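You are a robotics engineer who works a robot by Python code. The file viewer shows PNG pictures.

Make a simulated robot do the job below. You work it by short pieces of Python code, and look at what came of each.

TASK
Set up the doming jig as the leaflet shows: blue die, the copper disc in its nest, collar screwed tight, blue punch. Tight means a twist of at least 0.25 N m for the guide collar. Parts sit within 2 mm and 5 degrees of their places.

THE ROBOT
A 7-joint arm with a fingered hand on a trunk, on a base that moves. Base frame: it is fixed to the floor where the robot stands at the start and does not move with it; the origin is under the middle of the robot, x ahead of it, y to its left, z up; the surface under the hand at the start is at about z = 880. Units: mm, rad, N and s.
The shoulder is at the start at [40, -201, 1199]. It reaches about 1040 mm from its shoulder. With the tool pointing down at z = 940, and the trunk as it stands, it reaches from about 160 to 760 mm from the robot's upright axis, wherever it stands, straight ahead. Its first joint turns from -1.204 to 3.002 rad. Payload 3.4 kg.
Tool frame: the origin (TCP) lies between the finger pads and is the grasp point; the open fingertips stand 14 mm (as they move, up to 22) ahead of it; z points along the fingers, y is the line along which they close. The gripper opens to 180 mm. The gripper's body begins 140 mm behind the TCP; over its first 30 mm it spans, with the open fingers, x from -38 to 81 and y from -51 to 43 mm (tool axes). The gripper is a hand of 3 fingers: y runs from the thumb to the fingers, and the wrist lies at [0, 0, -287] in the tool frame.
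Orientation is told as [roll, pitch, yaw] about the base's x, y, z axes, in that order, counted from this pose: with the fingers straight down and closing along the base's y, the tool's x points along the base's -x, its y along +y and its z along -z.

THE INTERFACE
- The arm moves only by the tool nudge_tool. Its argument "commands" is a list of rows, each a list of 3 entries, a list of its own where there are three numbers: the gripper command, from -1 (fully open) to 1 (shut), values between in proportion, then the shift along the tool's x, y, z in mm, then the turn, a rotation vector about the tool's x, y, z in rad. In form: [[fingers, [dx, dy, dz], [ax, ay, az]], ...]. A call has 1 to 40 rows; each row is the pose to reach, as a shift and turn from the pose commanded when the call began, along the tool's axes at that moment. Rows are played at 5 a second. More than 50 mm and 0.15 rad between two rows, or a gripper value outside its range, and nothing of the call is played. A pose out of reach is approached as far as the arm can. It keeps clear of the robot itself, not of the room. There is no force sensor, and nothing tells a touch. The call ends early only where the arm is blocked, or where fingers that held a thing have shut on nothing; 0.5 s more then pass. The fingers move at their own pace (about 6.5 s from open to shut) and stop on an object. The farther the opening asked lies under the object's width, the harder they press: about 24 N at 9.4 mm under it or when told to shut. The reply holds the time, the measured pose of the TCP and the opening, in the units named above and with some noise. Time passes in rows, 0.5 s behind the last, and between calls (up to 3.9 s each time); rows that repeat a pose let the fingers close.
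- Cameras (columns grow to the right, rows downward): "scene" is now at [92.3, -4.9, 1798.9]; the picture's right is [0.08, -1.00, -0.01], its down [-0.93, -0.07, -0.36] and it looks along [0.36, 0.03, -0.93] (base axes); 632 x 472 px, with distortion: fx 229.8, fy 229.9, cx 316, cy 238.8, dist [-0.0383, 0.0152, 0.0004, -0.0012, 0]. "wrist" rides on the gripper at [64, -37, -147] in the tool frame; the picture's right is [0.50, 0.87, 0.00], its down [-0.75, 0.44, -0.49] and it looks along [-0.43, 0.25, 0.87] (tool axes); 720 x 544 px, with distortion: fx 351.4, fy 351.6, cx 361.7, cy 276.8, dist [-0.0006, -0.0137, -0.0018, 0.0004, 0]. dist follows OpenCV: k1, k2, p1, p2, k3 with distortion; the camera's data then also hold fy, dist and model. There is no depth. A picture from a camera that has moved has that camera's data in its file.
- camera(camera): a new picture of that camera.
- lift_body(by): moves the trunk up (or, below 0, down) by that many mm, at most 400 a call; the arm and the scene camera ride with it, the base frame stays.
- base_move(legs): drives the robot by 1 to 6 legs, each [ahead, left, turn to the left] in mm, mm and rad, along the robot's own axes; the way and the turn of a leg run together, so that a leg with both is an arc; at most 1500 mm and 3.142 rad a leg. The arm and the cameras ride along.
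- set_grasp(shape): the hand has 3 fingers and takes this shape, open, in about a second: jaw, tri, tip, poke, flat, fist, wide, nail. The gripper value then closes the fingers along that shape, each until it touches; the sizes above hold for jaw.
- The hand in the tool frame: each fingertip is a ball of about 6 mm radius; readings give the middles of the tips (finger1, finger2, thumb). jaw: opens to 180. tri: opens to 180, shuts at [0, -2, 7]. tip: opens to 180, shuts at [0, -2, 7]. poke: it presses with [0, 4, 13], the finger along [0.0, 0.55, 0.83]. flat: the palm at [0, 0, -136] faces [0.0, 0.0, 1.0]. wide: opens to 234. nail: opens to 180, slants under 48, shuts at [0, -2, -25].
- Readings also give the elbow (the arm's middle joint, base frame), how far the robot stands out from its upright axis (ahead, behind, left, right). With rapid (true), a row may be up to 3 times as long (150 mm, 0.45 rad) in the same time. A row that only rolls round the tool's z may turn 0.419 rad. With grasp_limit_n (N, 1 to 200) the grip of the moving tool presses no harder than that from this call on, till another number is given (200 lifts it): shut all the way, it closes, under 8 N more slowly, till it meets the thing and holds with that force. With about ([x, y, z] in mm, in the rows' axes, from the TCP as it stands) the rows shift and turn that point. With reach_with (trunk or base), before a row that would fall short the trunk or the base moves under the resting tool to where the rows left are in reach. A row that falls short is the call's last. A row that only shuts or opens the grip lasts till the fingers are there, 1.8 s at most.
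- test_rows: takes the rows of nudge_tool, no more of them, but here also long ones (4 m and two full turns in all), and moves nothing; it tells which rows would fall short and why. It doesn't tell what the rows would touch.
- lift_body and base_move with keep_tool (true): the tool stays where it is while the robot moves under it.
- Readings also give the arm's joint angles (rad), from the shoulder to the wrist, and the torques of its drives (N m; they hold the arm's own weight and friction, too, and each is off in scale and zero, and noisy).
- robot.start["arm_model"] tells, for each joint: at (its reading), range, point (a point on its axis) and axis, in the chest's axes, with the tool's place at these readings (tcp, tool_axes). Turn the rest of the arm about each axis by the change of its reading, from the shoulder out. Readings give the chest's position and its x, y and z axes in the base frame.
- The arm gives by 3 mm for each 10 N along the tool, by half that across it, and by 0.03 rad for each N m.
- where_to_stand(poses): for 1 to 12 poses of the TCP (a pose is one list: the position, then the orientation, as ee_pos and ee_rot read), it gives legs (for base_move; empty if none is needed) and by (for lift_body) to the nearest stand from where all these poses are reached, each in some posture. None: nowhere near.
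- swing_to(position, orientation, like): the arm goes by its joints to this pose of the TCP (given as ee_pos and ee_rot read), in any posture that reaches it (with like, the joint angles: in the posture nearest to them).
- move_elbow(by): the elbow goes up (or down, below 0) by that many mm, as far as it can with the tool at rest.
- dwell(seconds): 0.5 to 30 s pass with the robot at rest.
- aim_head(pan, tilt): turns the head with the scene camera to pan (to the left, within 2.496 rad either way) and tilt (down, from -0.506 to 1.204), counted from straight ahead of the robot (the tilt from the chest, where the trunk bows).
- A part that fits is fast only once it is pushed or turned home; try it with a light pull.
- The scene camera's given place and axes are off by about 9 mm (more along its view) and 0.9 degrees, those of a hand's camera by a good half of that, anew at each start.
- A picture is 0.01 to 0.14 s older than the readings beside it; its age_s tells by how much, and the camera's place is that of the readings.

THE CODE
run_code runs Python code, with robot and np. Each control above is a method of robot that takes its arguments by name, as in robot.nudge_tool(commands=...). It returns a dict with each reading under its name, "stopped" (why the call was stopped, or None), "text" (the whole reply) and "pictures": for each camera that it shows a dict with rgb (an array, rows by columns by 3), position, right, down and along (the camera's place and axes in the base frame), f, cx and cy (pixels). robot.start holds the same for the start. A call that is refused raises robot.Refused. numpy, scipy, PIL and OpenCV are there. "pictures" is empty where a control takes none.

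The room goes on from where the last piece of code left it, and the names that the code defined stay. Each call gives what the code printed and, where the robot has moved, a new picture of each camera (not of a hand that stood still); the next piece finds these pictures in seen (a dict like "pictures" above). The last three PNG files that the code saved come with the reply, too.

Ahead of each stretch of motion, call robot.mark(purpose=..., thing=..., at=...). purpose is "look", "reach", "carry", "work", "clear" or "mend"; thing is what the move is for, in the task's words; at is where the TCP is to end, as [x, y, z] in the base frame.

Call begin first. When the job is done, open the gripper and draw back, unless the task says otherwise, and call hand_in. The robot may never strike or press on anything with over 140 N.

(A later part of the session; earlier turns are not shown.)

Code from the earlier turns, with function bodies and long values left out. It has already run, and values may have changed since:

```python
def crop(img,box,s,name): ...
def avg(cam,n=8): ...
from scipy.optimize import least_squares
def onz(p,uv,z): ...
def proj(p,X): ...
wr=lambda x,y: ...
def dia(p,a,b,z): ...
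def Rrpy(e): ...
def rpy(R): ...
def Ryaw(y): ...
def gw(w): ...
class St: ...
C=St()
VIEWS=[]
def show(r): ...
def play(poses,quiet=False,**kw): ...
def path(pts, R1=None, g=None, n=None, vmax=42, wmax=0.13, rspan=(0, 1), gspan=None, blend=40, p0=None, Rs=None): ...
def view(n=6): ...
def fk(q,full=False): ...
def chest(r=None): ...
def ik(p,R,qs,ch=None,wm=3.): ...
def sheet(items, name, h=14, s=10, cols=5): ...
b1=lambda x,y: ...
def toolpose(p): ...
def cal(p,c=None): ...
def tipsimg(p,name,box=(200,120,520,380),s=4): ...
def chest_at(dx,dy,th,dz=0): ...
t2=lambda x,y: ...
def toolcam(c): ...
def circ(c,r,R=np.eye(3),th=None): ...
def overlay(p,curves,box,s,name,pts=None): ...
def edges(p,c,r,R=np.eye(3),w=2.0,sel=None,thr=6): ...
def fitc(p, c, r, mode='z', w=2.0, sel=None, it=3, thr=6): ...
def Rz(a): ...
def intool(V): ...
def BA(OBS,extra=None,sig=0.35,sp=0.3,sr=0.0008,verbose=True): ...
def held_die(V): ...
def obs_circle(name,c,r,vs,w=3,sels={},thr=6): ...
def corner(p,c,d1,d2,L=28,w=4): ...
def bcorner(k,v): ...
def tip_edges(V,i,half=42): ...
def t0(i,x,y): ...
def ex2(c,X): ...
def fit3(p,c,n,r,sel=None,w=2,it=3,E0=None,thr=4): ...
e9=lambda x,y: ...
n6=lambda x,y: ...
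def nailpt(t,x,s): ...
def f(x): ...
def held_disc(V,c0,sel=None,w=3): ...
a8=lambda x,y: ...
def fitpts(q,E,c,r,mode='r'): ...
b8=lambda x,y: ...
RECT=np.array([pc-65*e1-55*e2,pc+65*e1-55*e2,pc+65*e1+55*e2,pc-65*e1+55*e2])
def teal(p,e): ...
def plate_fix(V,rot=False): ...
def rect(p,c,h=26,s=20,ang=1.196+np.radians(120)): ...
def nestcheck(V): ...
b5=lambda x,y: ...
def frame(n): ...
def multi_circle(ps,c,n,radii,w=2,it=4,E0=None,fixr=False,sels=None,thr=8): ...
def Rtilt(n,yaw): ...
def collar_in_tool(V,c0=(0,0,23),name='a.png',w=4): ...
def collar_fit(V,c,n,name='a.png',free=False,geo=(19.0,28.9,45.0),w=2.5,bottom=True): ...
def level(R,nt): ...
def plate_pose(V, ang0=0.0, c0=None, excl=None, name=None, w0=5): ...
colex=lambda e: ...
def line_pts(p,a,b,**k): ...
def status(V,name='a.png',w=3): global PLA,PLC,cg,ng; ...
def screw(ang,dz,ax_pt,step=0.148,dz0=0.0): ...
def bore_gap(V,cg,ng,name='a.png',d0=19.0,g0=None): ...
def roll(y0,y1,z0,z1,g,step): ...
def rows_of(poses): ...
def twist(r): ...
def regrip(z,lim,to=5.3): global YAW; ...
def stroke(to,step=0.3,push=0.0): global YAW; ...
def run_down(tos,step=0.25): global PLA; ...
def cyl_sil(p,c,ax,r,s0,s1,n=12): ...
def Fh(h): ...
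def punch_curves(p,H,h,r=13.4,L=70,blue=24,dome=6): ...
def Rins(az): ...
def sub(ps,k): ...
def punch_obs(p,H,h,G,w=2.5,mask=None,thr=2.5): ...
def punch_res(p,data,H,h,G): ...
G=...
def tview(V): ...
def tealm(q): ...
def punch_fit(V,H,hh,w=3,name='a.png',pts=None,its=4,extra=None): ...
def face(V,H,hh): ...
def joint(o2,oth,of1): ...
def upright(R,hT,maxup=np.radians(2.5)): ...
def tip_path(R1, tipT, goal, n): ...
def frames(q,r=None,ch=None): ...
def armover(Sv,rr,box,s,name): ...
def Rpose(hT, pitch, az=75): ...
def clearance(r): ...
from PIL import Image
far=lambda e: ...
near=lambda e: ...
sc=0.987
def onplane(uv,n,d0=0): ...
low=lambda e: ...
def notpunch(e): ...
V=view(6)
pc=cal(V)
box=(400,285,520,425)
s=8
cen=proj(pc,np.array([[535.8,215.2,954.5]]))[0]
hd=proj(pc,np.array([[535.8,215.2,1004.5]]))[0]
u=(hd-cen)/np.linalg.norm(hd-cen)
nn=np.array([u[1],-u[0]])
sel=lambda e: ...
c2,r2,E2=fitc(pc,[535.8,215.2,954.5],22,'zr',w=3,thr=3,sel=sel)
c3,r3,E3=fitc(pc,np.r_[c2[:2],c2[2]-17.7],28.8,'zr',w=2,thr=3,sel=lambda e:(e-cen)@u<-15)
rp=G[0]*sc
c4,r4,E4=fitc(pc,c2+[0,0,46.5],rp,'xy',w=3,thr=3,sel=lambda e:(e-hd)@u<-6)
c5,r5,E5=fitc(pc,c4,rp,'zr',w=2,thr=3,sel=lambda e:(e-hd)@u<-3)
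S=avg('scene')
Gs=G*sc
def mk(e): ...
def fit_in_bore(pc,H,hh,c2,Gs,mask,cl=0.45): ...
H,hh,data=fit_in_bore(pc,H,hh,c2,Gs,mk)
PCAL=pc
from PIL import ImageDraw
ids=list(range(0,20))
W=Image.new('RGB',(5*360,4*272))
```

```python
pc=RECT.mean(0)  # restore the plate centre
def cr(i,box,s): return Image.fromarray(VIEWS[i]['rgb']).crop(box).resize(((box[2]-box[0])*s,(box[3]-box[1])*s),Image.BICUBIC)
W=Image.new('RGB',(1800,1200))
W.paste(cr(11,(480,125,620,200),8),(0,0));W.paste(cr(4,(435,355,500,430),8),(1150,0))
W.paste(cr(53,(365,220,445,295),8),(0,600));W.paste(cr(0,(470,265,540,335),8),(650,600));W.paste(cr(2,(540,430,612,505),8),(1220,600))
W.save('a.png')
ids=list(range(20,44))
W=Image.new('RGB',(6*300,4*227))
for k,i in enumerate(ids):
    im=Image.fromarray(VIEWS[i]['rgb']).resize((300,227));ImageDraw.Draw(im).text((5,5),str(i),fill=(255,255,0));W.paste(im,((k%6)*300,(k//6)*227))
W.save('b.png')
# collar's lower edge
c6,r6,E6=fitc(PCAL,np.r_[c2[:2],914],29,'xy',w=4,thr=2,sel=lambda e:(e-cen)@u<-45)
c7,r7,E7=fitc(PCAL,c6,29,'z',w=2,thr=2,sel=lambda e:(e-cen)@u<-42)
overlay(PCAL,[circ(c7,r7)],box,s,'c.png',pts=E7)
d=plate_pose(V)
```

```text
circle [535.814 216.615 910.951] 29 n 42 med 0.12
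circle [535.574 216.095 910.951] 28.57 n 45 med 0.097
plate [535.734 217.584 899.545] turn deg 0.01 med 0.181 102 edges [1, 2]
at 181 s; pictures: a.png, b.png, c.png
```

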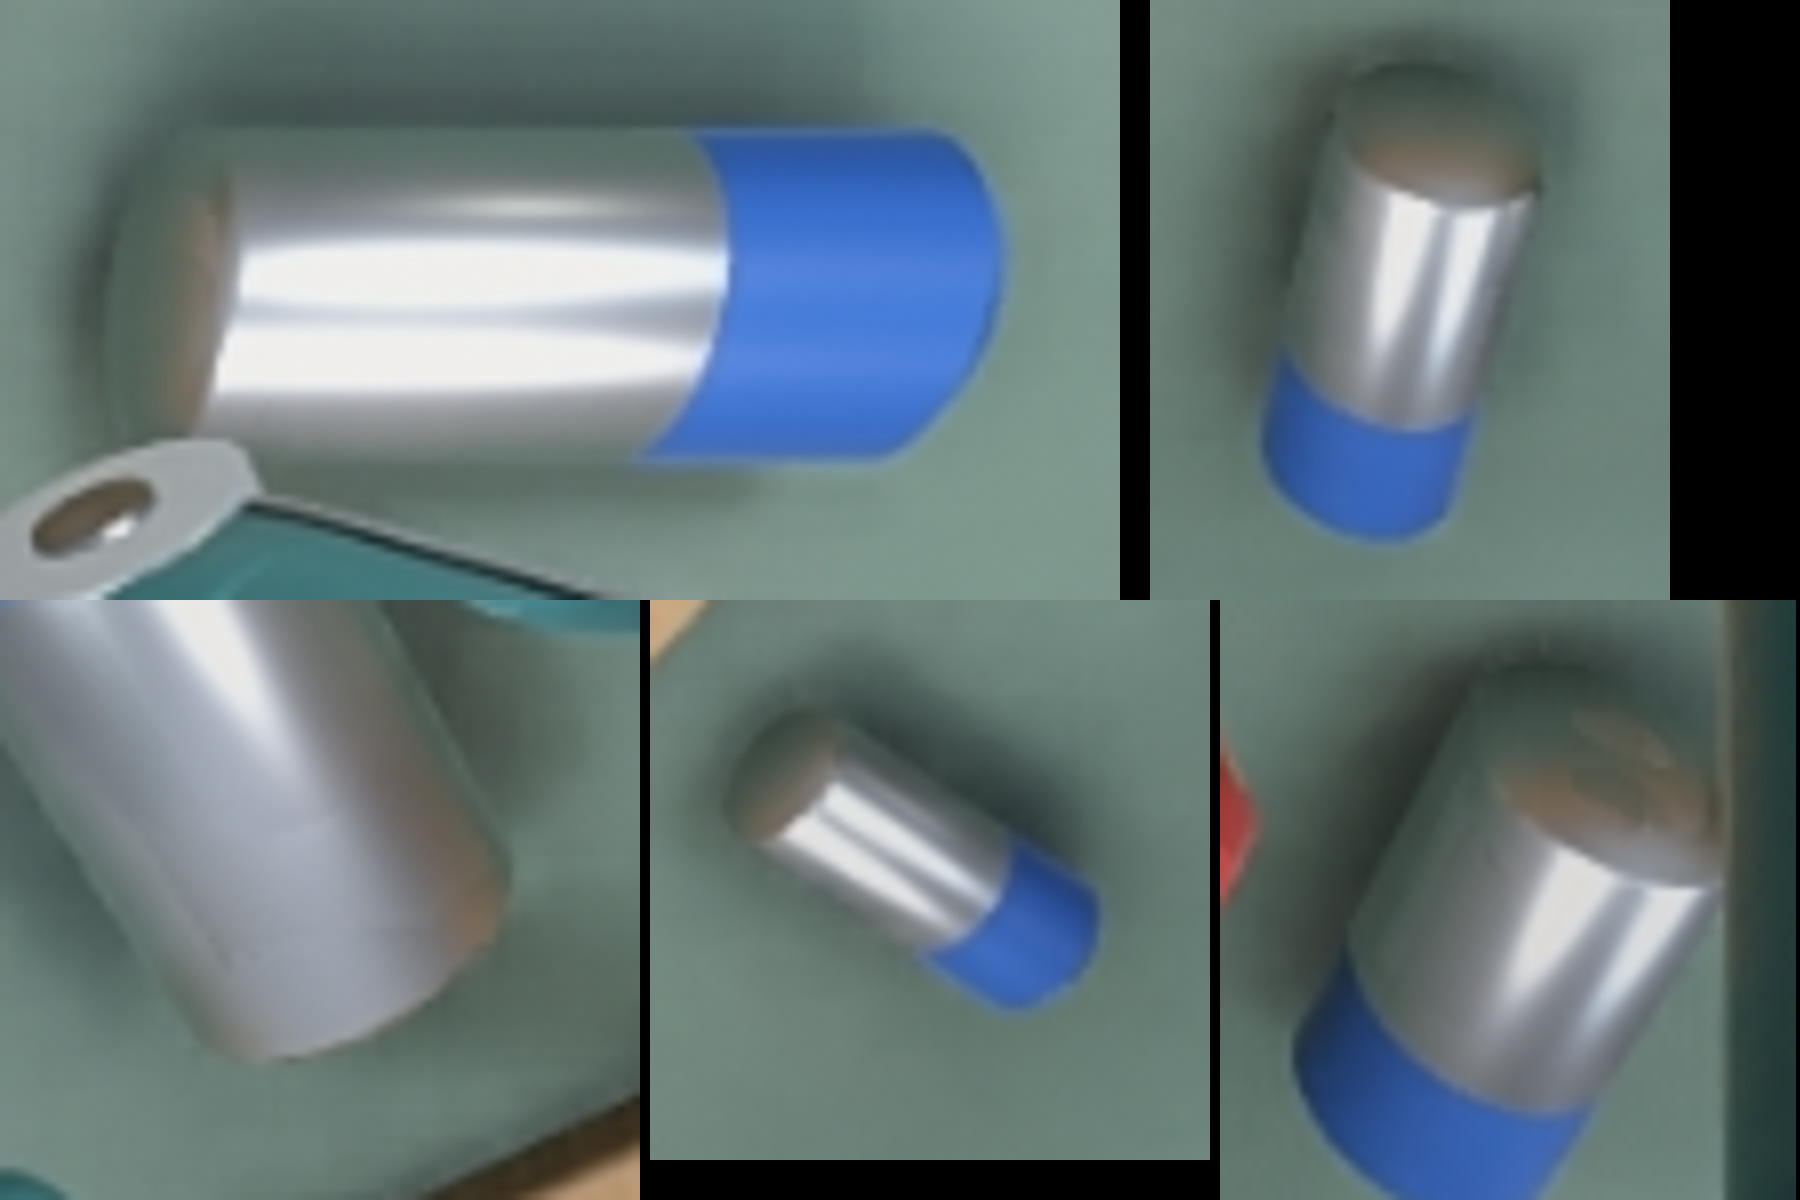

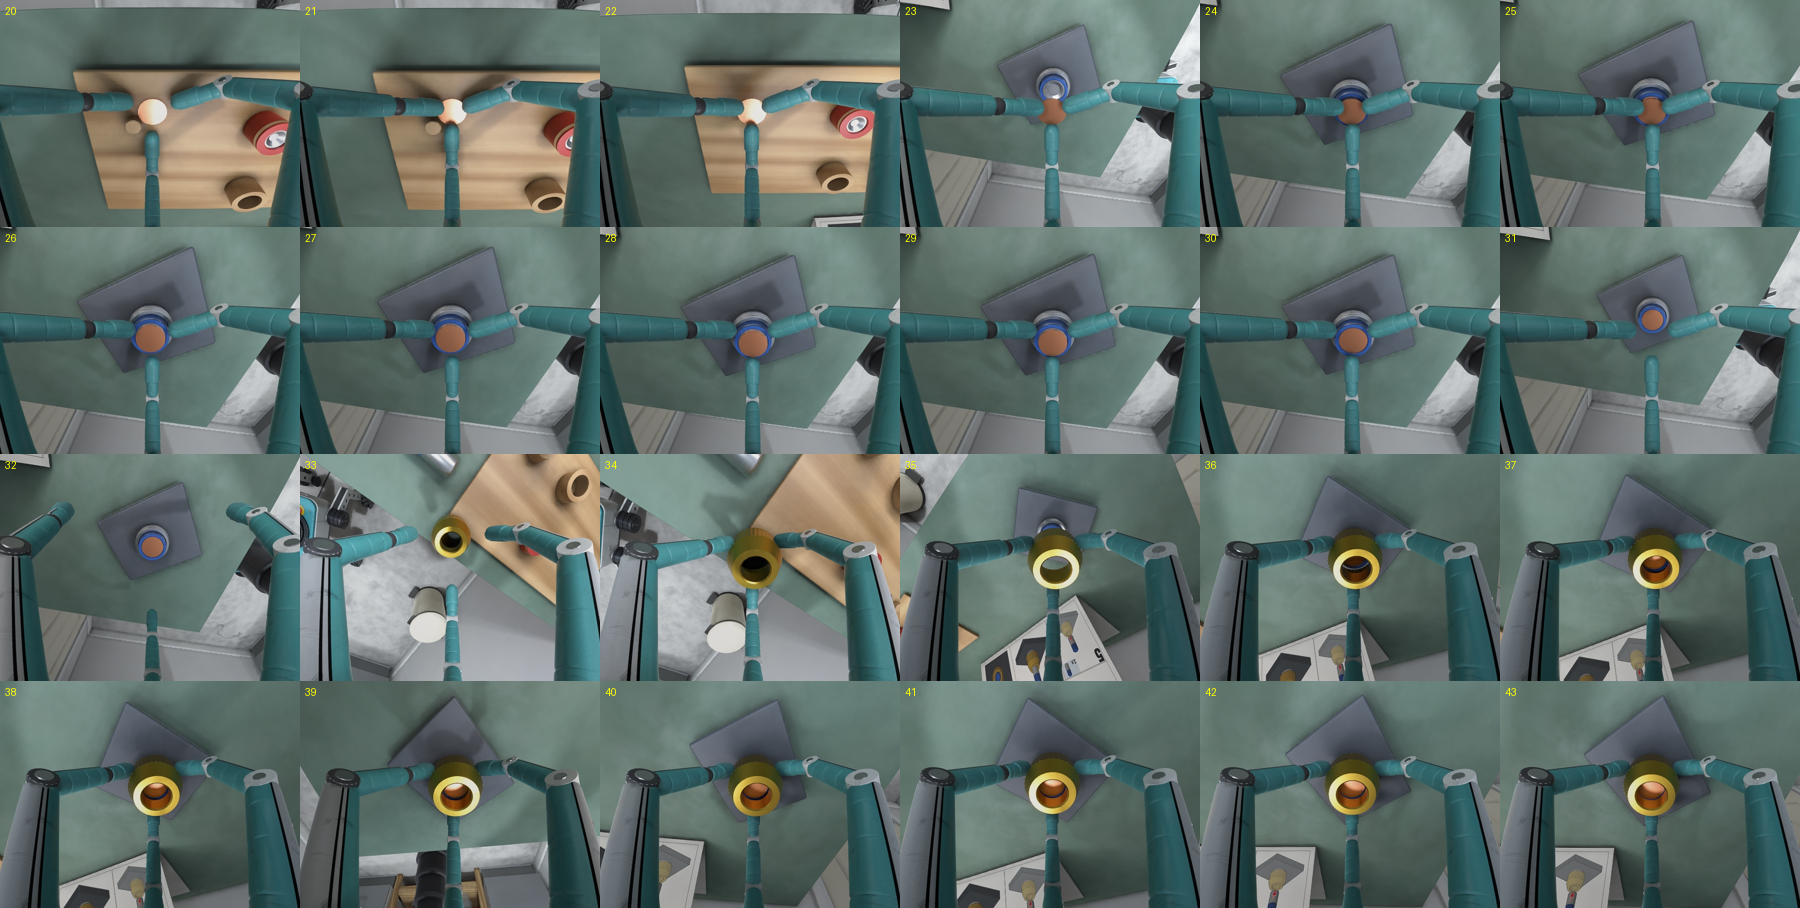

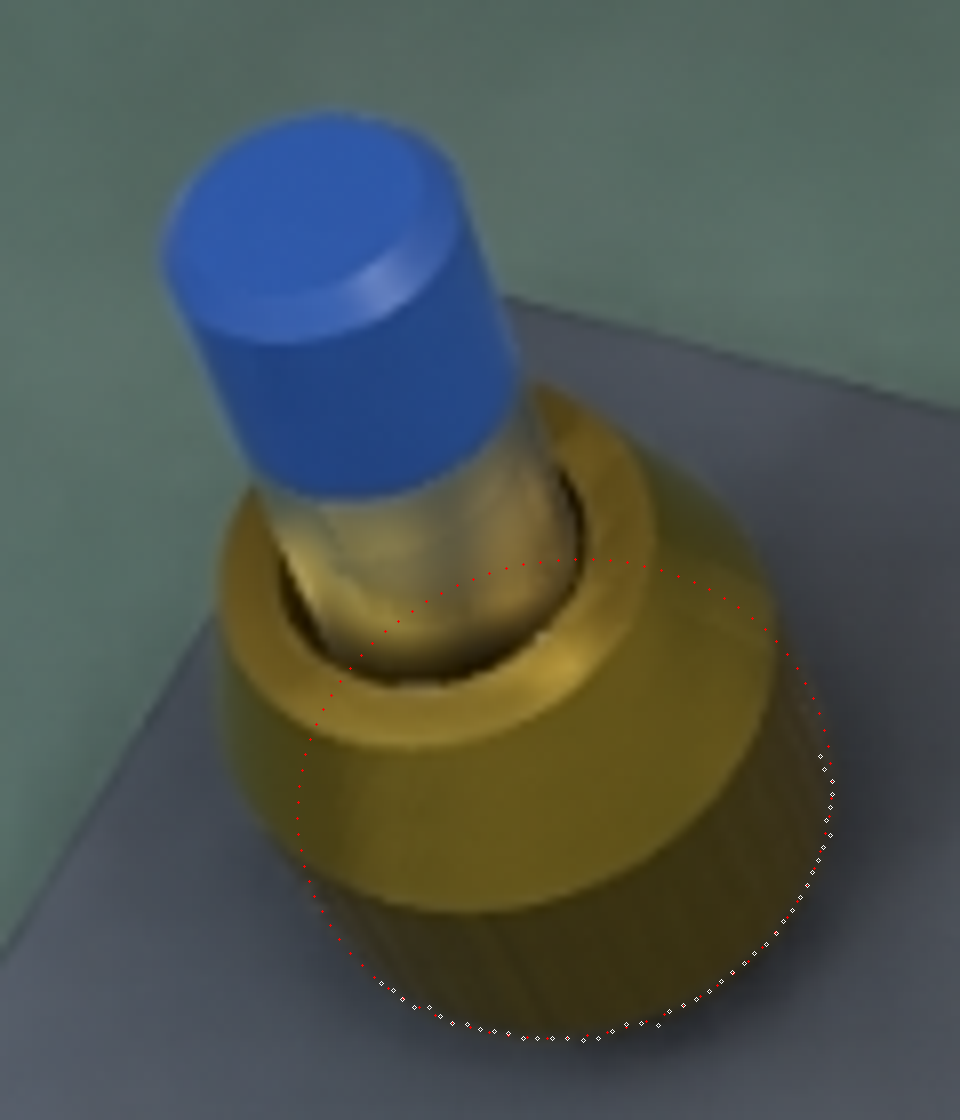

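```python
def cre(i,box,s,lo=None,hi=None):
    A=np.array(Image.fromarray(VIEWS[i]['rgb']).crop(box).resize(((box[2]-box[0])*s,(box[3]-box[1])*s),Image.LANCZOS)).astype(float)
    lo=40 if lo is None else lo;hi=160 if hi is None else hi
    return Image.fromarray(np.clip((A-lo)/(hi-lo)*255,0,255).astype(np.uint8))
W=Image.new('RGB',(1800,1300))
W.paste(cre(11,(485,132,525,190),12),(0,0));W.paste(cre(4,(452,357,492,390),16),(490,0))
W.paste(cre(2,(564,432,606,472),16),(1130,0));W.paste(cre(1,(562,312,604,348),16),(0,700))
W.paste(cr(34,(240,0,400,70),4),(700,700));W.paste(cr(33,(240,0,400,70),4),(700,1000))
W.save('a.png')
W=Image.new('RGB',(1800,1100))
W.paste(cr(0,(380,400,520,544),6),(0,0));W.paste(cr(47,(120,420,260,544),6),(850,0));W.paste(cr(2,(450,340,570,490),2),(850,760));W.paste(cr(3,(450,360,590,530),2),(1200,760))
W.save('b.png')
```

```text
at 181 s; pictures: a.png, b.png
```

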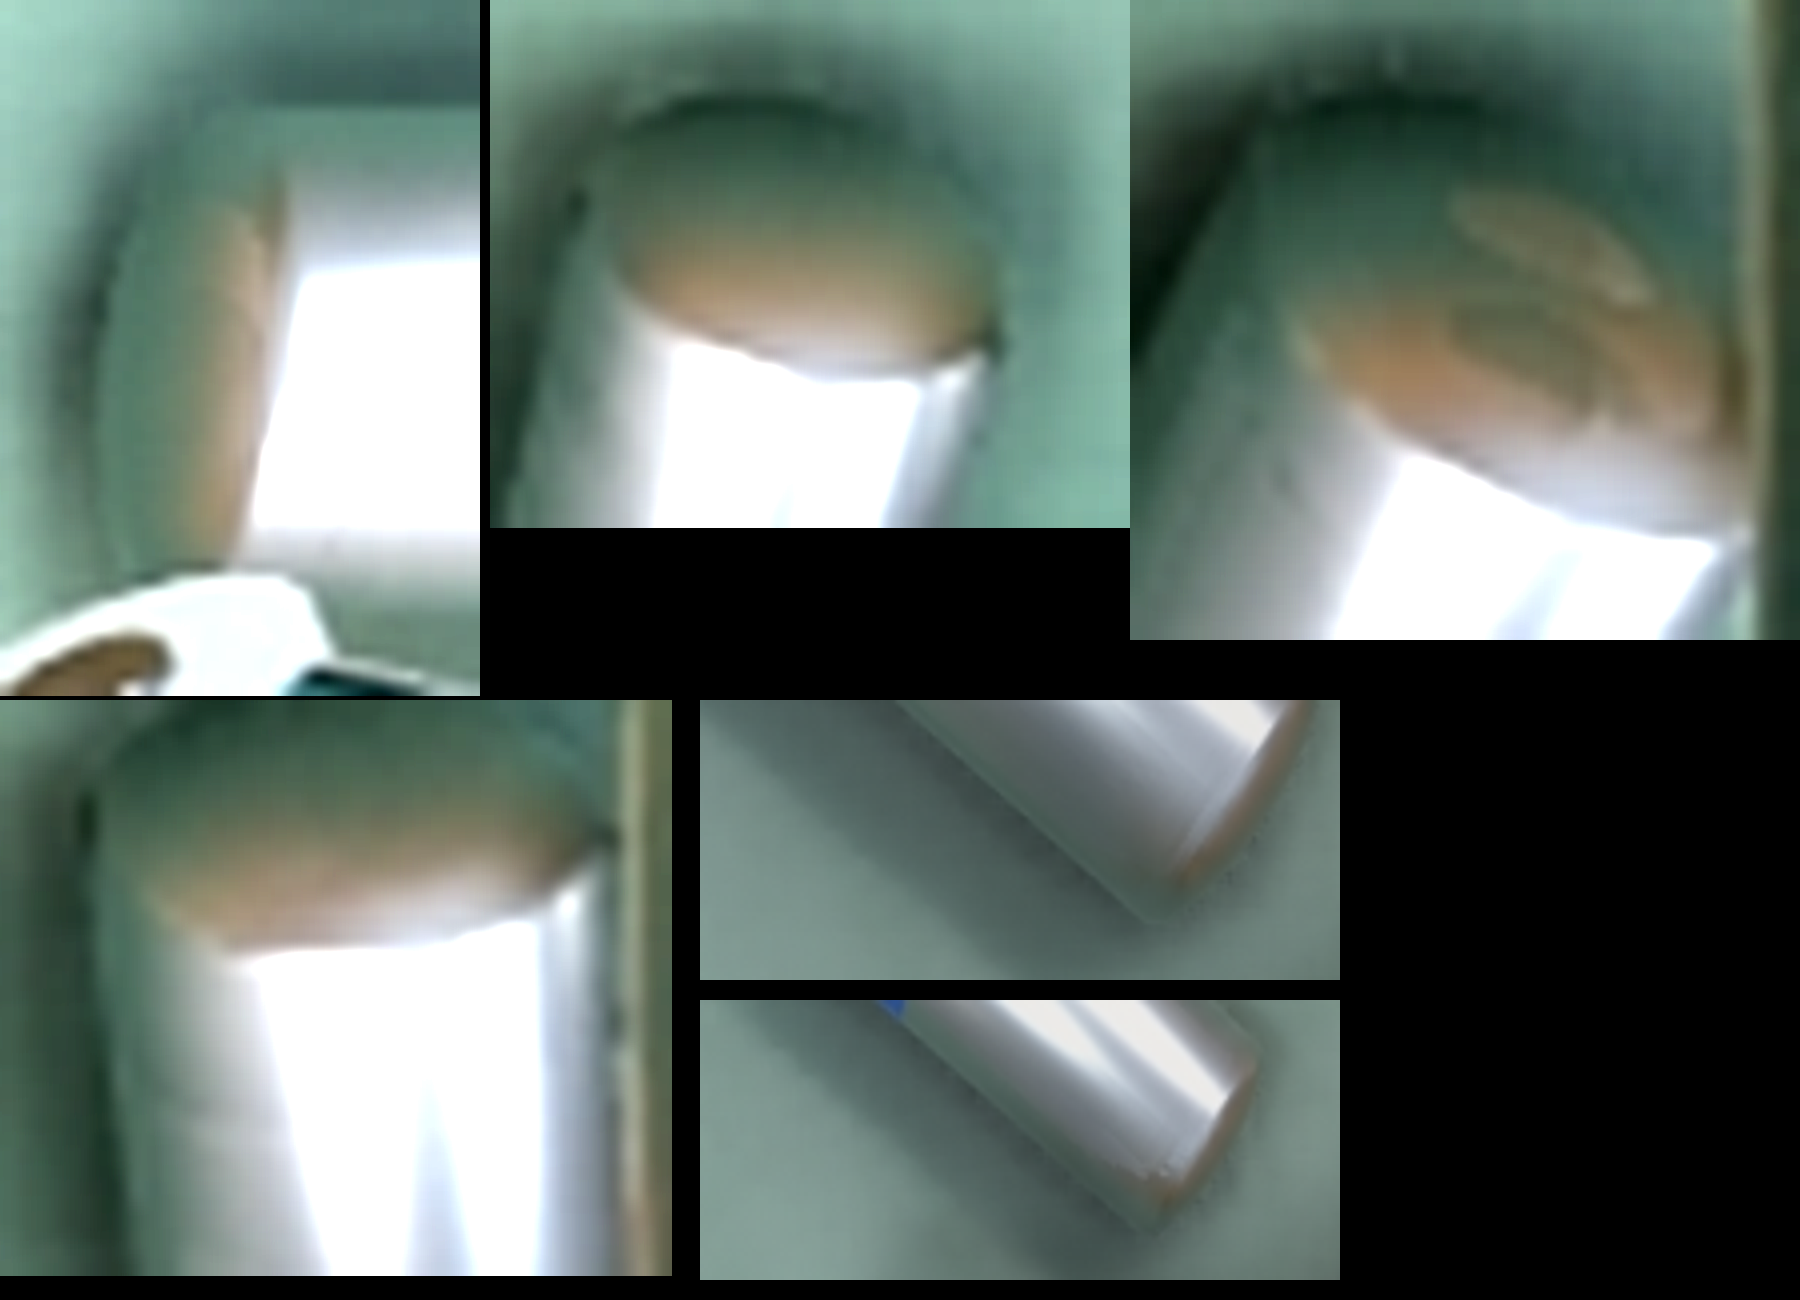

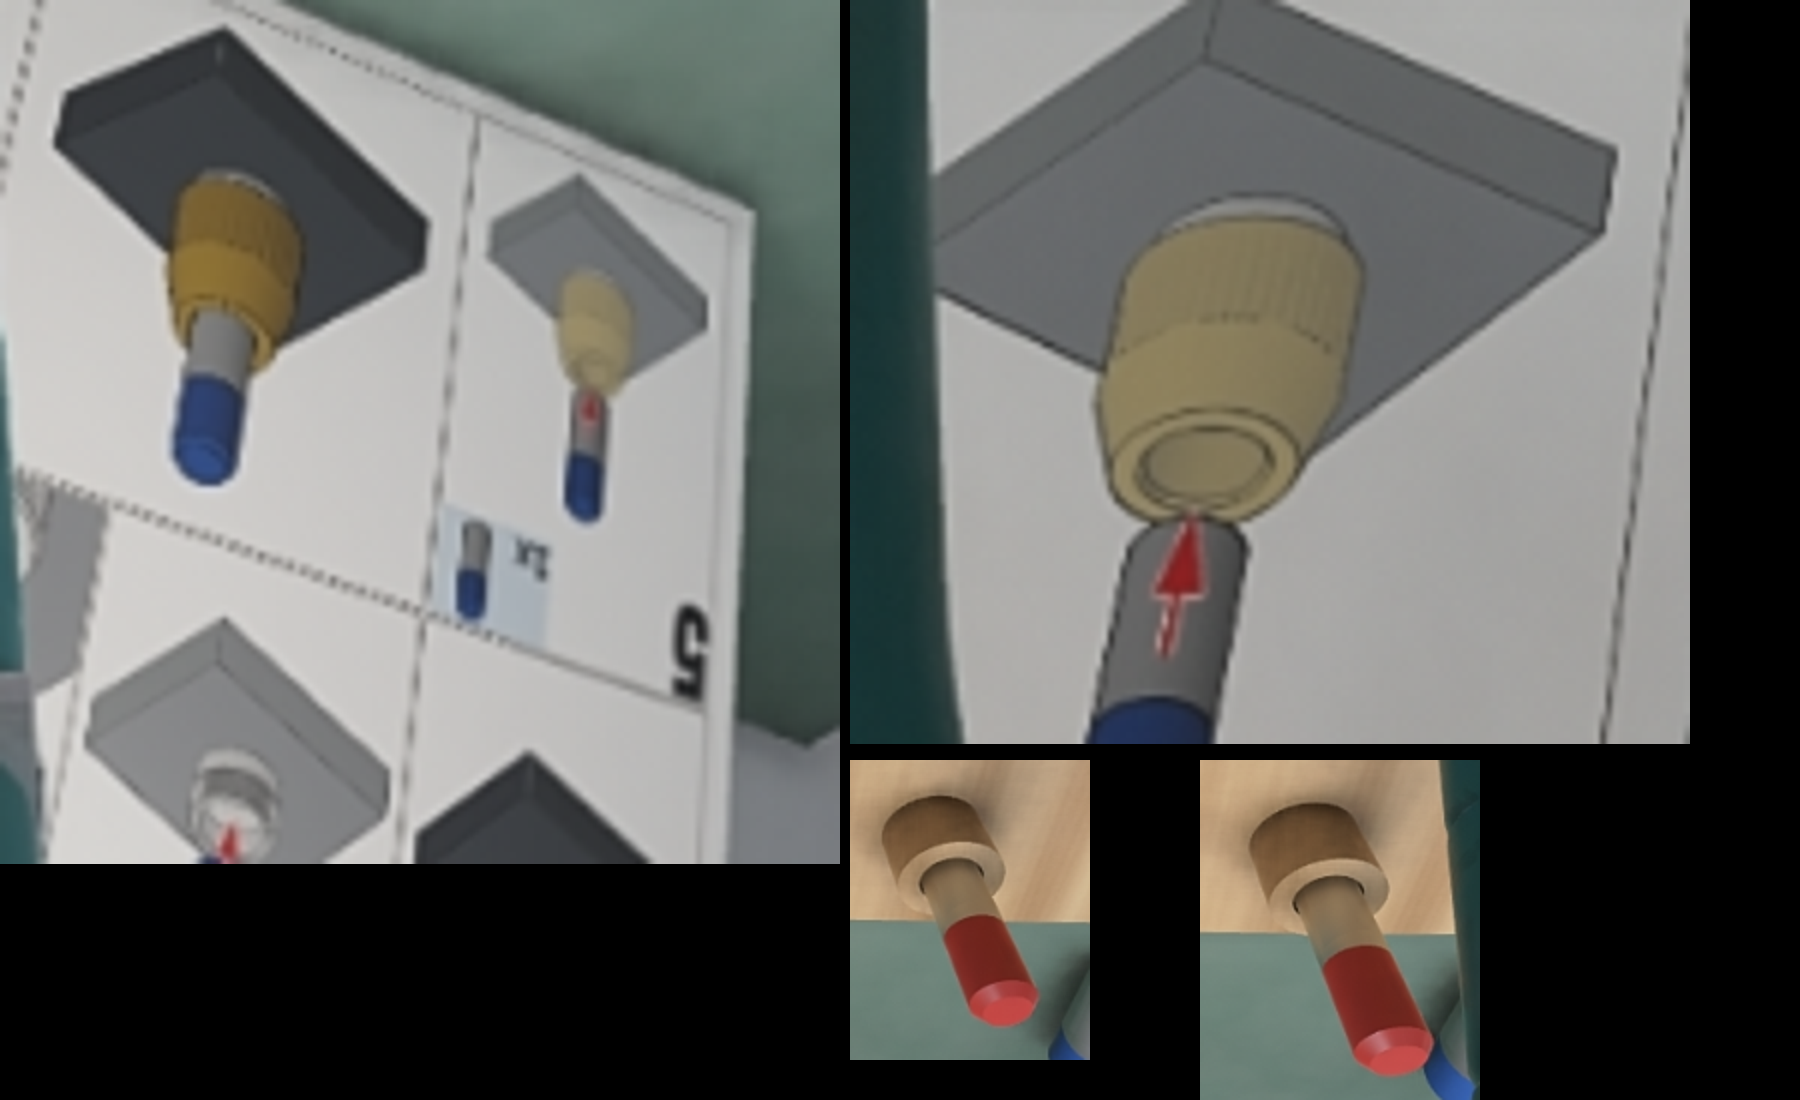

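```python
V63=V;c63=c2.copy();H63,h63=H.copy(),hh.copy();data63=data;PC63=PCAL
print('red punch head',onz(S,np.array([497,258.]),960), 'holder', onz(cal(VIEWS[2]),np.array([500.5,396.]),912))
Pj,Aj=frames(np.array(C.last['joint angles']),C.last);print('wrist now',Pj[5])
f1=np.array(C.last['fingertips'][0]);f2=np.array(C.last['fingertips'][1]);th_=np.array(C.last['fingertips'][2])
AX=np.array([535.9,214.6,953.4])  # collar top in the commanded frame
zc=42.
head=AX+np.array([0.55+0.082*(zc+1.5),0.018*zc,zc])
goal_f1=head+np.array([19.6+4.5,0,0]);pg=goal_f1-C.R@f1
print('goal',pg,'wrist',pg+C.R@[0,0,-287],'f2 rel',pg+C.R@f2-AX,'thumb rel',pg+C.R@th_-AX)
```

```text
red punch head [ 521.233 -196.914  960.   ] holder [ 534.925 -199.105  912.   ]
wrist now [ 439.189  -98.196 1152.869]
goal [527.998 216.408 995.167] wrist [ 454.581  -57.587 1038.826] f2 rel [-22.468   8.437  10.231] thumb rel [-23.331  17.886  70.051]
at 181 s; pictures: none, as the robot has not moved
```

```python
robot.mark(purpose='mend',thing='blue punch',at=[float(v) for v in pg+[-10,-2,0]])
r=play(path([pg],n=10))
clearance(r)
V=view(6)
crop(V['rgb'],(310,150,510,420),4,'b.png')
```

```text
t 182.9 pos [526.6, 217.3, 995.7] rot [-1.394, 0.57, 2.973] w 57.9 stopped None
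  tips [[30.3, 17.9, 8.2], [-30.0, 17.2, 7.4], [0.2, -35.3, 7.1]]
  q [-0.255, 0.918, 0.298, 1.812, -0.82, 1.112, -2.009] tau [6.28, 15.69, 8.78, 6.1, 0.64, -0.2, -0.1]
  elbow [103.1, -113.0, 976.5] chest [28.6, 387.0, 1199.8] out [529.0, 261.0, 261.0, 610.0]
  cmd [527.998 216.408 995.167] [-1.389  0.569  2.978]
Traceback (most recent call last):
  File "code99", line 3, in <module>
    clearance(r)
    ~~~~~~~~~^^^
  File "code83", line 8, in clearance
    P,A=frames(np.array(r['joint angles']),r);W=P[5];c=np.cross(A[4],A[5]);blk=min((W-s_*A[5]+u_*A[4]+v_*c)[2] for s_ in(18,122) for u_ in(-50,40) for v_ in(-42,42))
        ~~~~~~^^^^^^^^^^^^^^^^^^^^^^^^^^^^^^^
  File "code82", line 5, in frames
    P.append(cz+cR@(R@PT[i]+t));A.append(cR@R@AX[i]);Ri=Rot.from_rotvec(AX[i]*(q[i]-q0[i])).as_matrix();t=R@(PT[i]-Ri@PT[i])+t;R=R@Ri
                                         ~~~~^~~~~~
ValueError: matmul: Input operand 1 does not have enough dimensions (has 0, gufunc core with signature (n?,k),(k,m?)->(n?,m?) requires 1)
at 183 s; pictures: scene, wrist
```

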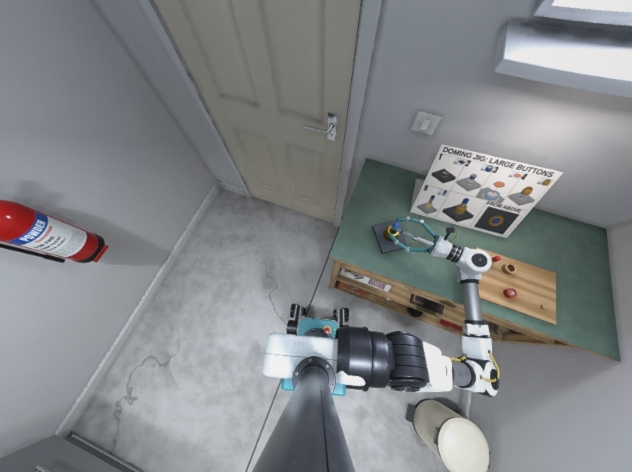

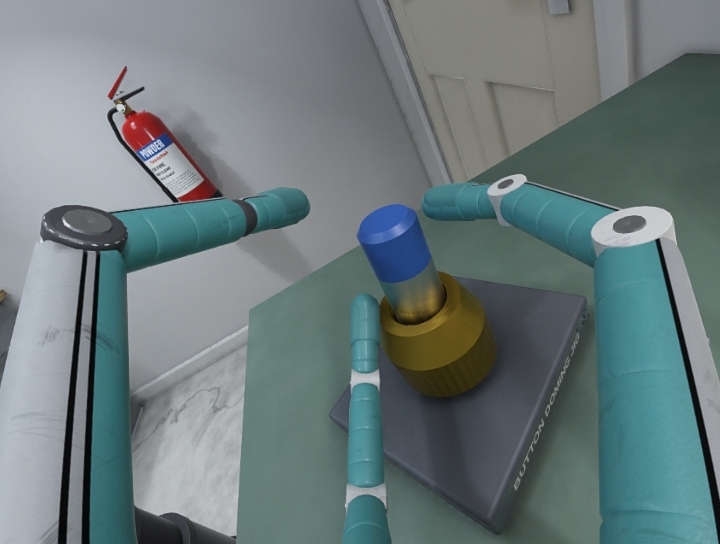

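```python
JAX=AX.copy()
am=robot.start['arm_model']
print(type(am), list(am)[:6] if isinstance(am,dict) else am[0])
try: AX=np.array([j['axis'] for j in am['joints']],float)
except Exception as e: AX=np.array(am['axis'],float)
clearance(C.last)
V=view(6)
def measure(V,H0=None,h0=None,box=(340,170,510,410),s=5,name='a.png'):
    p=cal(V);a,b=toolpose(V);q=tview(V);tm=tealm(q)
    c0=JAX+(a-V['cmd'][0])
    cen=proj(p,c0[None])[0];hd=proj(p,(c0+[0,0,50])[None])[0];u=(hd-cen)/np.linalg.norm(hd-cen);nn=np.array([u[1],-u[0]]);k=351/np.linalg.norm(c0-p['position'])
    fing=lambda e:348<e[0]<384 and e[1]>288
    c,_,E=fitc(p,c0,22,'zr',w=3,thr=3,sel=lambda e:((e-cen)@u<0 or abs((e-cen)@nn)>16.5*k) and not fing(e))
    c,_,E=fitc(p,c,22,'r',w=1.5,thr=3,sel=lambda e:((e-cen)@u<0 or abs((e-cen)@nn)>16.5*k) and not fing(e))
    cs,_,Es=fitc(p,c-[0,0,17.7],28.8,'zr',w=2,thr=3,sel=lambda e:(e-cen)@u<-16*k and not fing(e))
    cb,_,Eb=fitc(p,c-[0,0,43.5],28.8,'zr',w=2,thr=2,sel=lambda e:(e-cen)@u<-32*k and not fing(e))
    h=h0;H=c+49.3*h+0.5*np.r_[h[:2],0]/np.linalg.norm(h[:2])
    H,h,data=fit_in_bore(p,H,h,c,Gs,lambda e:(e-cen)@u<0 or fing(e),cl=0.55)
    overlay(p,punch_curves(p,H,h,r=Gs[0],L=Gs[3]+3,blue=Gs[2],dome=3)+[circ(c,22),circ(cs,28.8),circ(cb,28.8)],box,s,name,pts=np.vstack([e for _,e in data]+[E,Es,Eb]))
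    f=a+b@V['tips'][0];w=f-H;w-=h*(w@h);print('finger1 rel collar',f-c,'from punch axis',w,np.linalg.norm(w).round(2))
    return p,c,H,h,data
p64,c64,H64,h64,data64=measure(V,h0=h63)
```

```text
<class 'dict'> ['at', 'range', 'point', 'axis', 'slides', 'tcp']
forearm clearance: block 31 tube 48
view 64
circle [534.837 215.905 954.952] 22 n 65 med 0.063
circle [534.87  216.046 954.792] 22 n 65 med 0.059
circle [534.776 215.5   937.092] 28.8 n 52 med 0.058
circle [534.702 215.496 911.292] 28.8 n 53 med 0.06
proud 49.43 dir [0.086 0.027 0.996] lean deg 5.19 med 0.1 [('s', 42), ('s', 44), (1, 44), (2, 44)]
finger1 rel collar [27.104  0.422 42.197] from punch axis [22.631 -0.994 -1.931] 22.74
at 183 s; pictures: a.png
```

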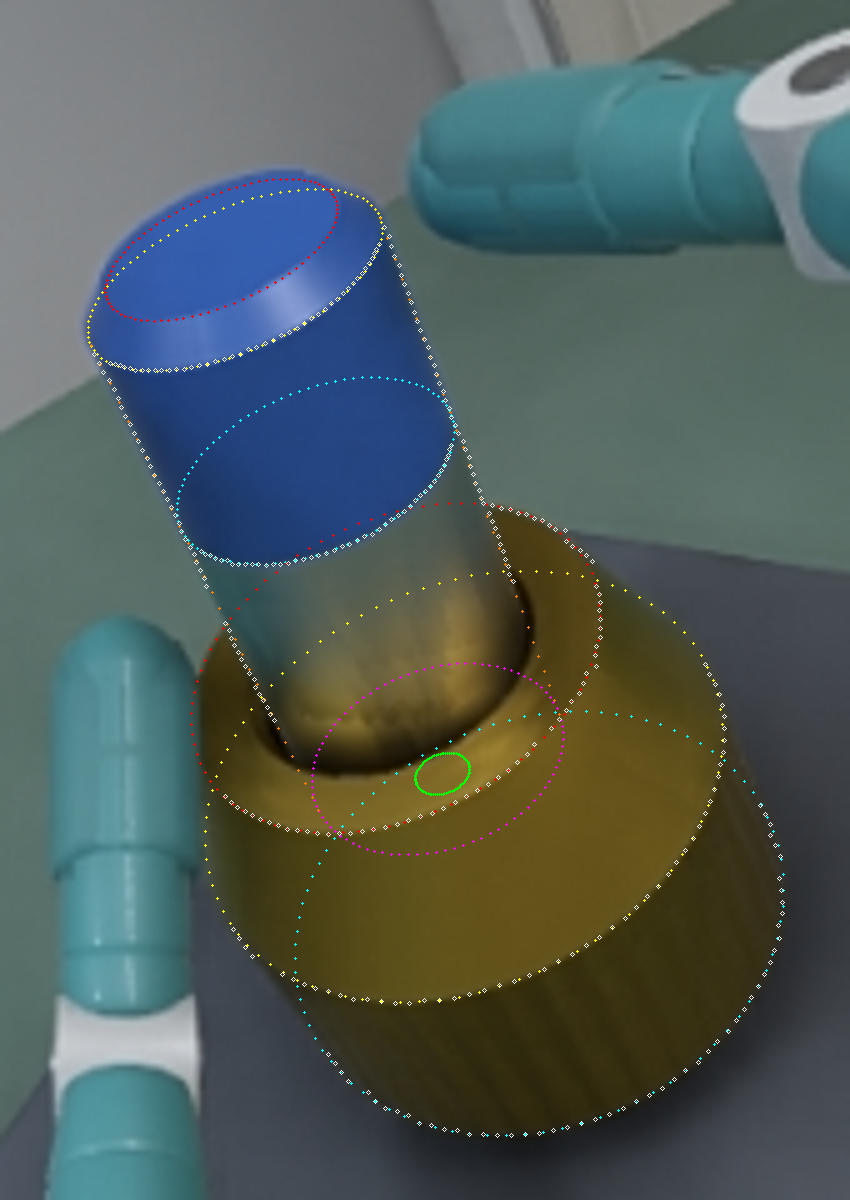

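```python
P=path([C.p+[-4.0,3.3,0],C.p+[-9.5,1.5,0]],n=8,blend=2)
robot.mark(purpose='mend',thing='blue punch',at=[float(v) for v in P[-1][0]])
r=play(P)
V=view(6)
p65,c65,H65,h65,data65=measure(V,h0=np.array([-0.005,0.002,1]))
crop(V['rgb'],(340,170,510,410),5,'b.png')
```

```text
t 184.7 pos [518.0, 218.3, 995.2] rot [-1.394, 0.573, 2.974] w 57.9 stopped None
  tips [[30.3, 17.9, 8.2], [-30.0, 17.2, 7.4], [0.2, -35.3, 7.1]]
  q [-0.286, 0.906, 0.323, 1.836, -0.827, 1.11, -2.004] tau [5.22, 15.68, 9.0, 6.41, 0.59, 0.01, -0.06]
  elbow [94.0, -108.0, 973.7] chest [28.5, 387.1, 1199.8] out [520.0, 261.0, 262.0, 607.0]
  cmd [518.498 217.908 995.167] [-1.389  0.569  2.978]
view 65
circle [536.476 215.848 953.502] 22 n 81 med 0.058
circle [536.407 215.465 953.91 ] 22 n 82 med 0.058
circle [536.32  214.939 936.21 ] 28.8 n 51 med 0.052
circle [536.273 214.959 910.41 ] 28.8 n 49 med 0.062
proud 50.13 dir [-0.  0.  1.] lean deg 0.0 med 0.2 [('s', 46), ('s', 47), (1, 43), (2, 43)]
finger1 rel collar [18.424  1.624 41.706] from punch axis [18.883  1.321  0.   ] 18.93
at 185 s; pictures: scene, wrist, a.png, b.png
```

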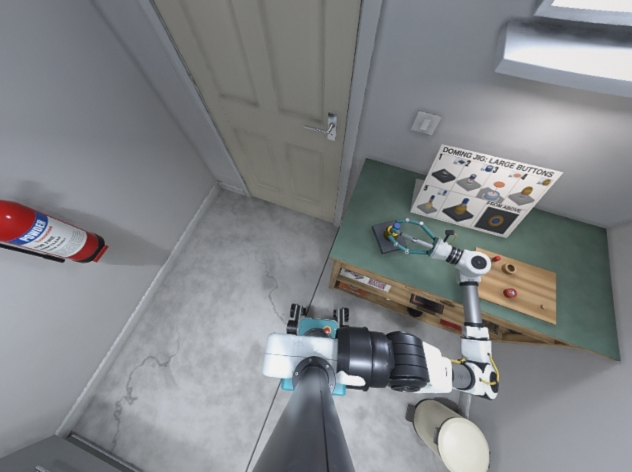

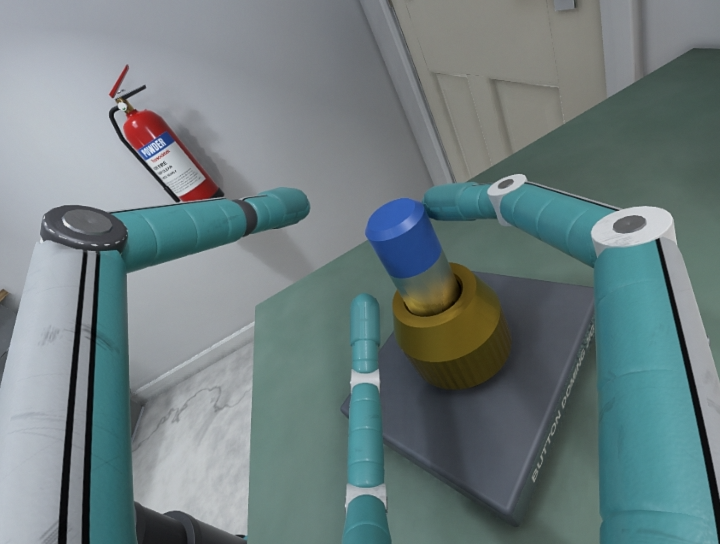

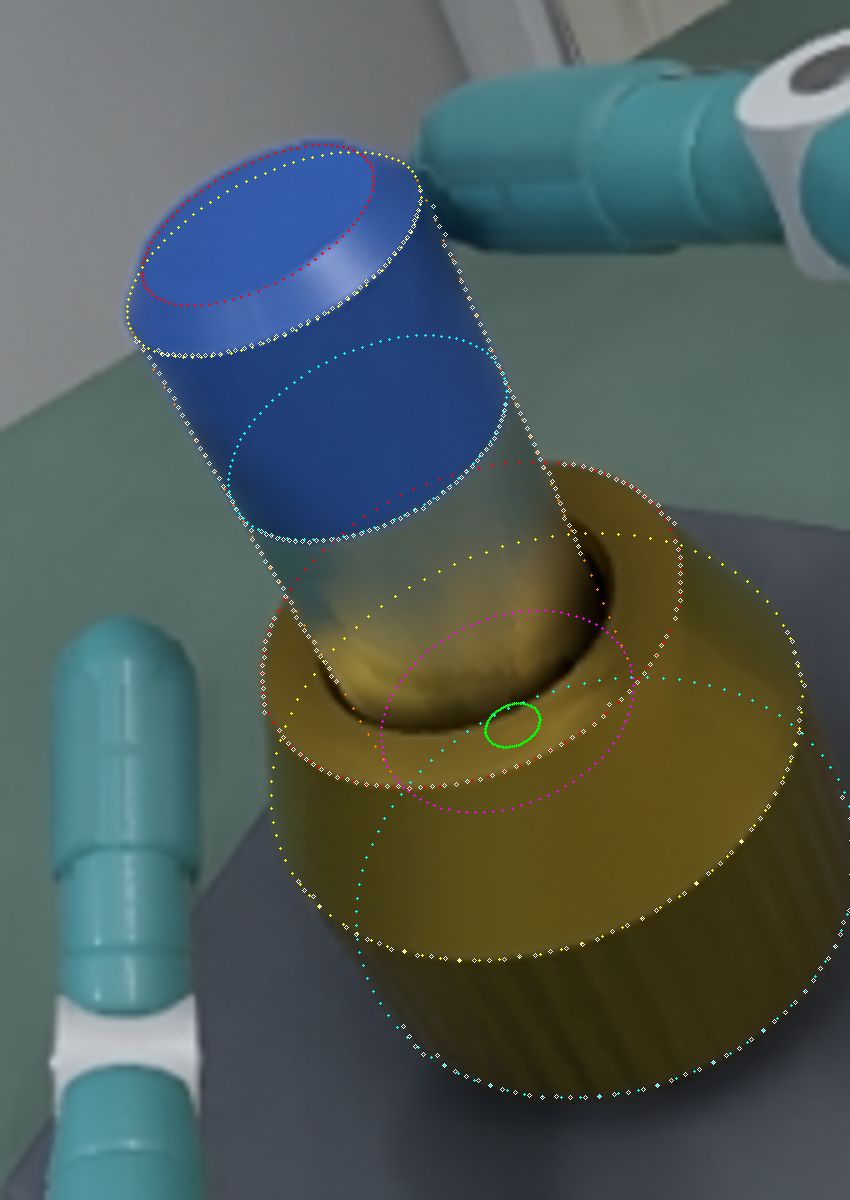

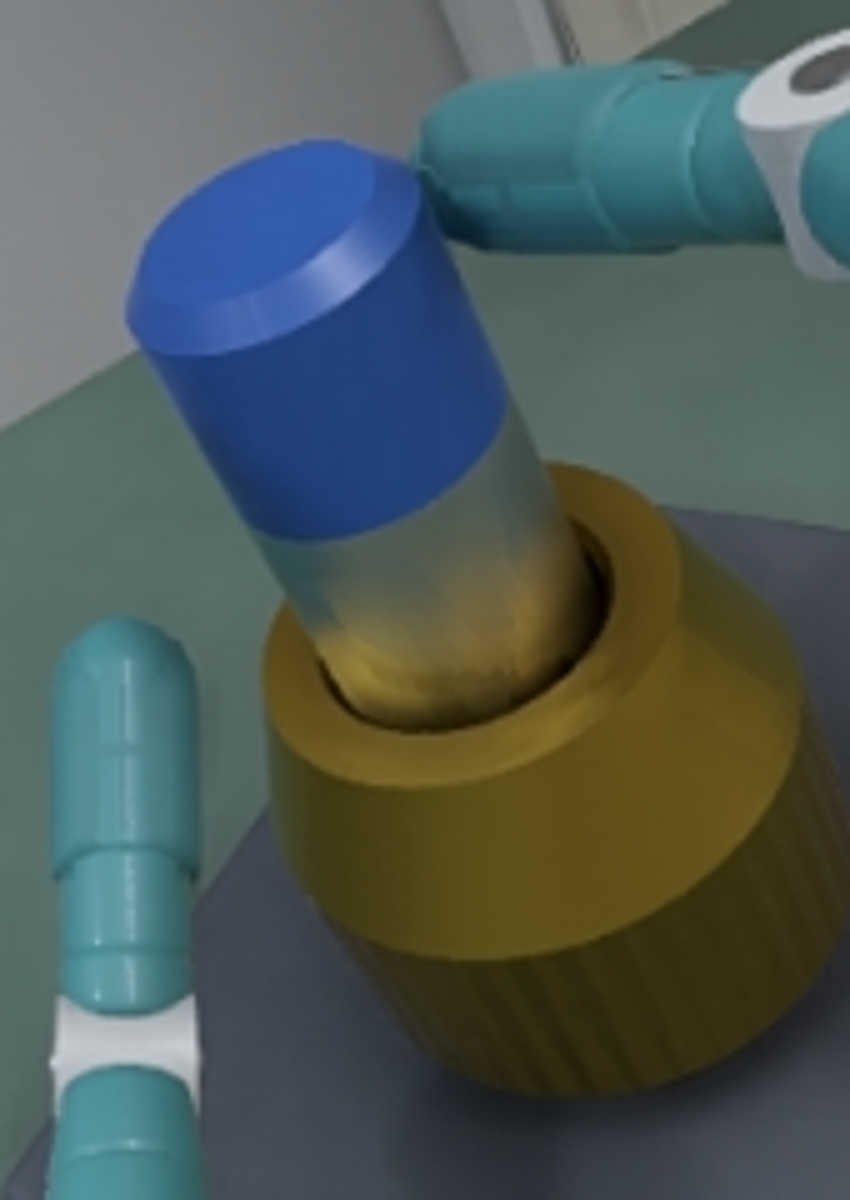

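```python
def fit_in_bore(pc,H,hh,c2,Gs,mask,cl=0.55):
    o=np.zeros(2)
    for it in range(5):
        data=[(k,E) for k,E in punch_obs(pc,H,hh,Gs,w=3 if it<2 else 1.3,mask=mask) if k!=3]
        def un(x):
            h=np.r_[x[:2],1];h/=np.linalg.norm(h);return c2+np.r_[x[3:5],-1.5]+(x[2]+1.5)*h,h
        s_=least_squares(lambda x:np.r_[punch_res(pc,data,*un(x),Gs),x[3]*0.3,np.full(60,x[4]*0.5)],np.r_[hh[:2]/hh[2],H[2]-c2[2],o],loss='soft_l1',f_scale=0.2,x_scale=[.02,.02,1,1,1]);H,hh=un(s_.x);o=s_.x[3:5]
    print('proud',s_.x[2].round(2),'dir',hh,'lean deg',np.degrees(np.arccos(hh[2])).round(2),'offset',o,'med',np.median(abs(s_.fun[:-61])).round(2),[(k,len(E)) for k,E in data]);return H,hh,data
robot.mark(purpose='clear',thing='blue punch',at=[516,185,1106])
r=play(path([C.p+[6.5,-1,0.5]],n=5))
V=view(6)
p66,c66,H66,h66,data66=measure(V,h0=np.array([0.005,0.002,1]))
crop(V['rgb'],(340,170,510,410),5,'b.png')
```

```text
t 186.0 pos [523.5, 218.8, 996.0] rot [-1.394, 0.573, 2.975] w 57.9 stopped None
  tips [[30.3, 17.9, 8.2], [-30.0, 17.2, 7.4], [0.2, -35.3, 7.1]]
  q [-0.264, 0.913, 0.305, 1.82, -0.826, 1.11, -2.005] tau [6.54, 16.8, 8.28, 5.84, 0.69, -0.21, -0.02]
  elbow [103.9, -112.6, 976.5] chest [28.6, 387.1, 1199.8] out [526.0, 261.0, 262.0, 608.0]
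  cmd [524.998 216.908 995.667] [-1.389  0.569  2.978]
view 66
circle [535.932 216.787 953.162] 22 n 69 med 0.101
circle [535.752 215.898 954.157] 22 n 68 med 0.051
circle [535.662 215.361 936.457] 28.8 n 53 med 0.054
circle [535.567 215.328 910.657] 28.8 n 52 med 0.057
proud 49.41 dir [0.014 0.024 1.   ] lean deg 1.59 offset [-0.346 -0.065] med 0.1 [('s', 43), ('s', 45), (1, 44), (2, 44)]
finger1 rel collar [24.418  1.424 41.511] from punch axis [24.143  0.459 -0.357] 24.15
at 186 s; pictures: scene, wrist, a.png, b.png
```

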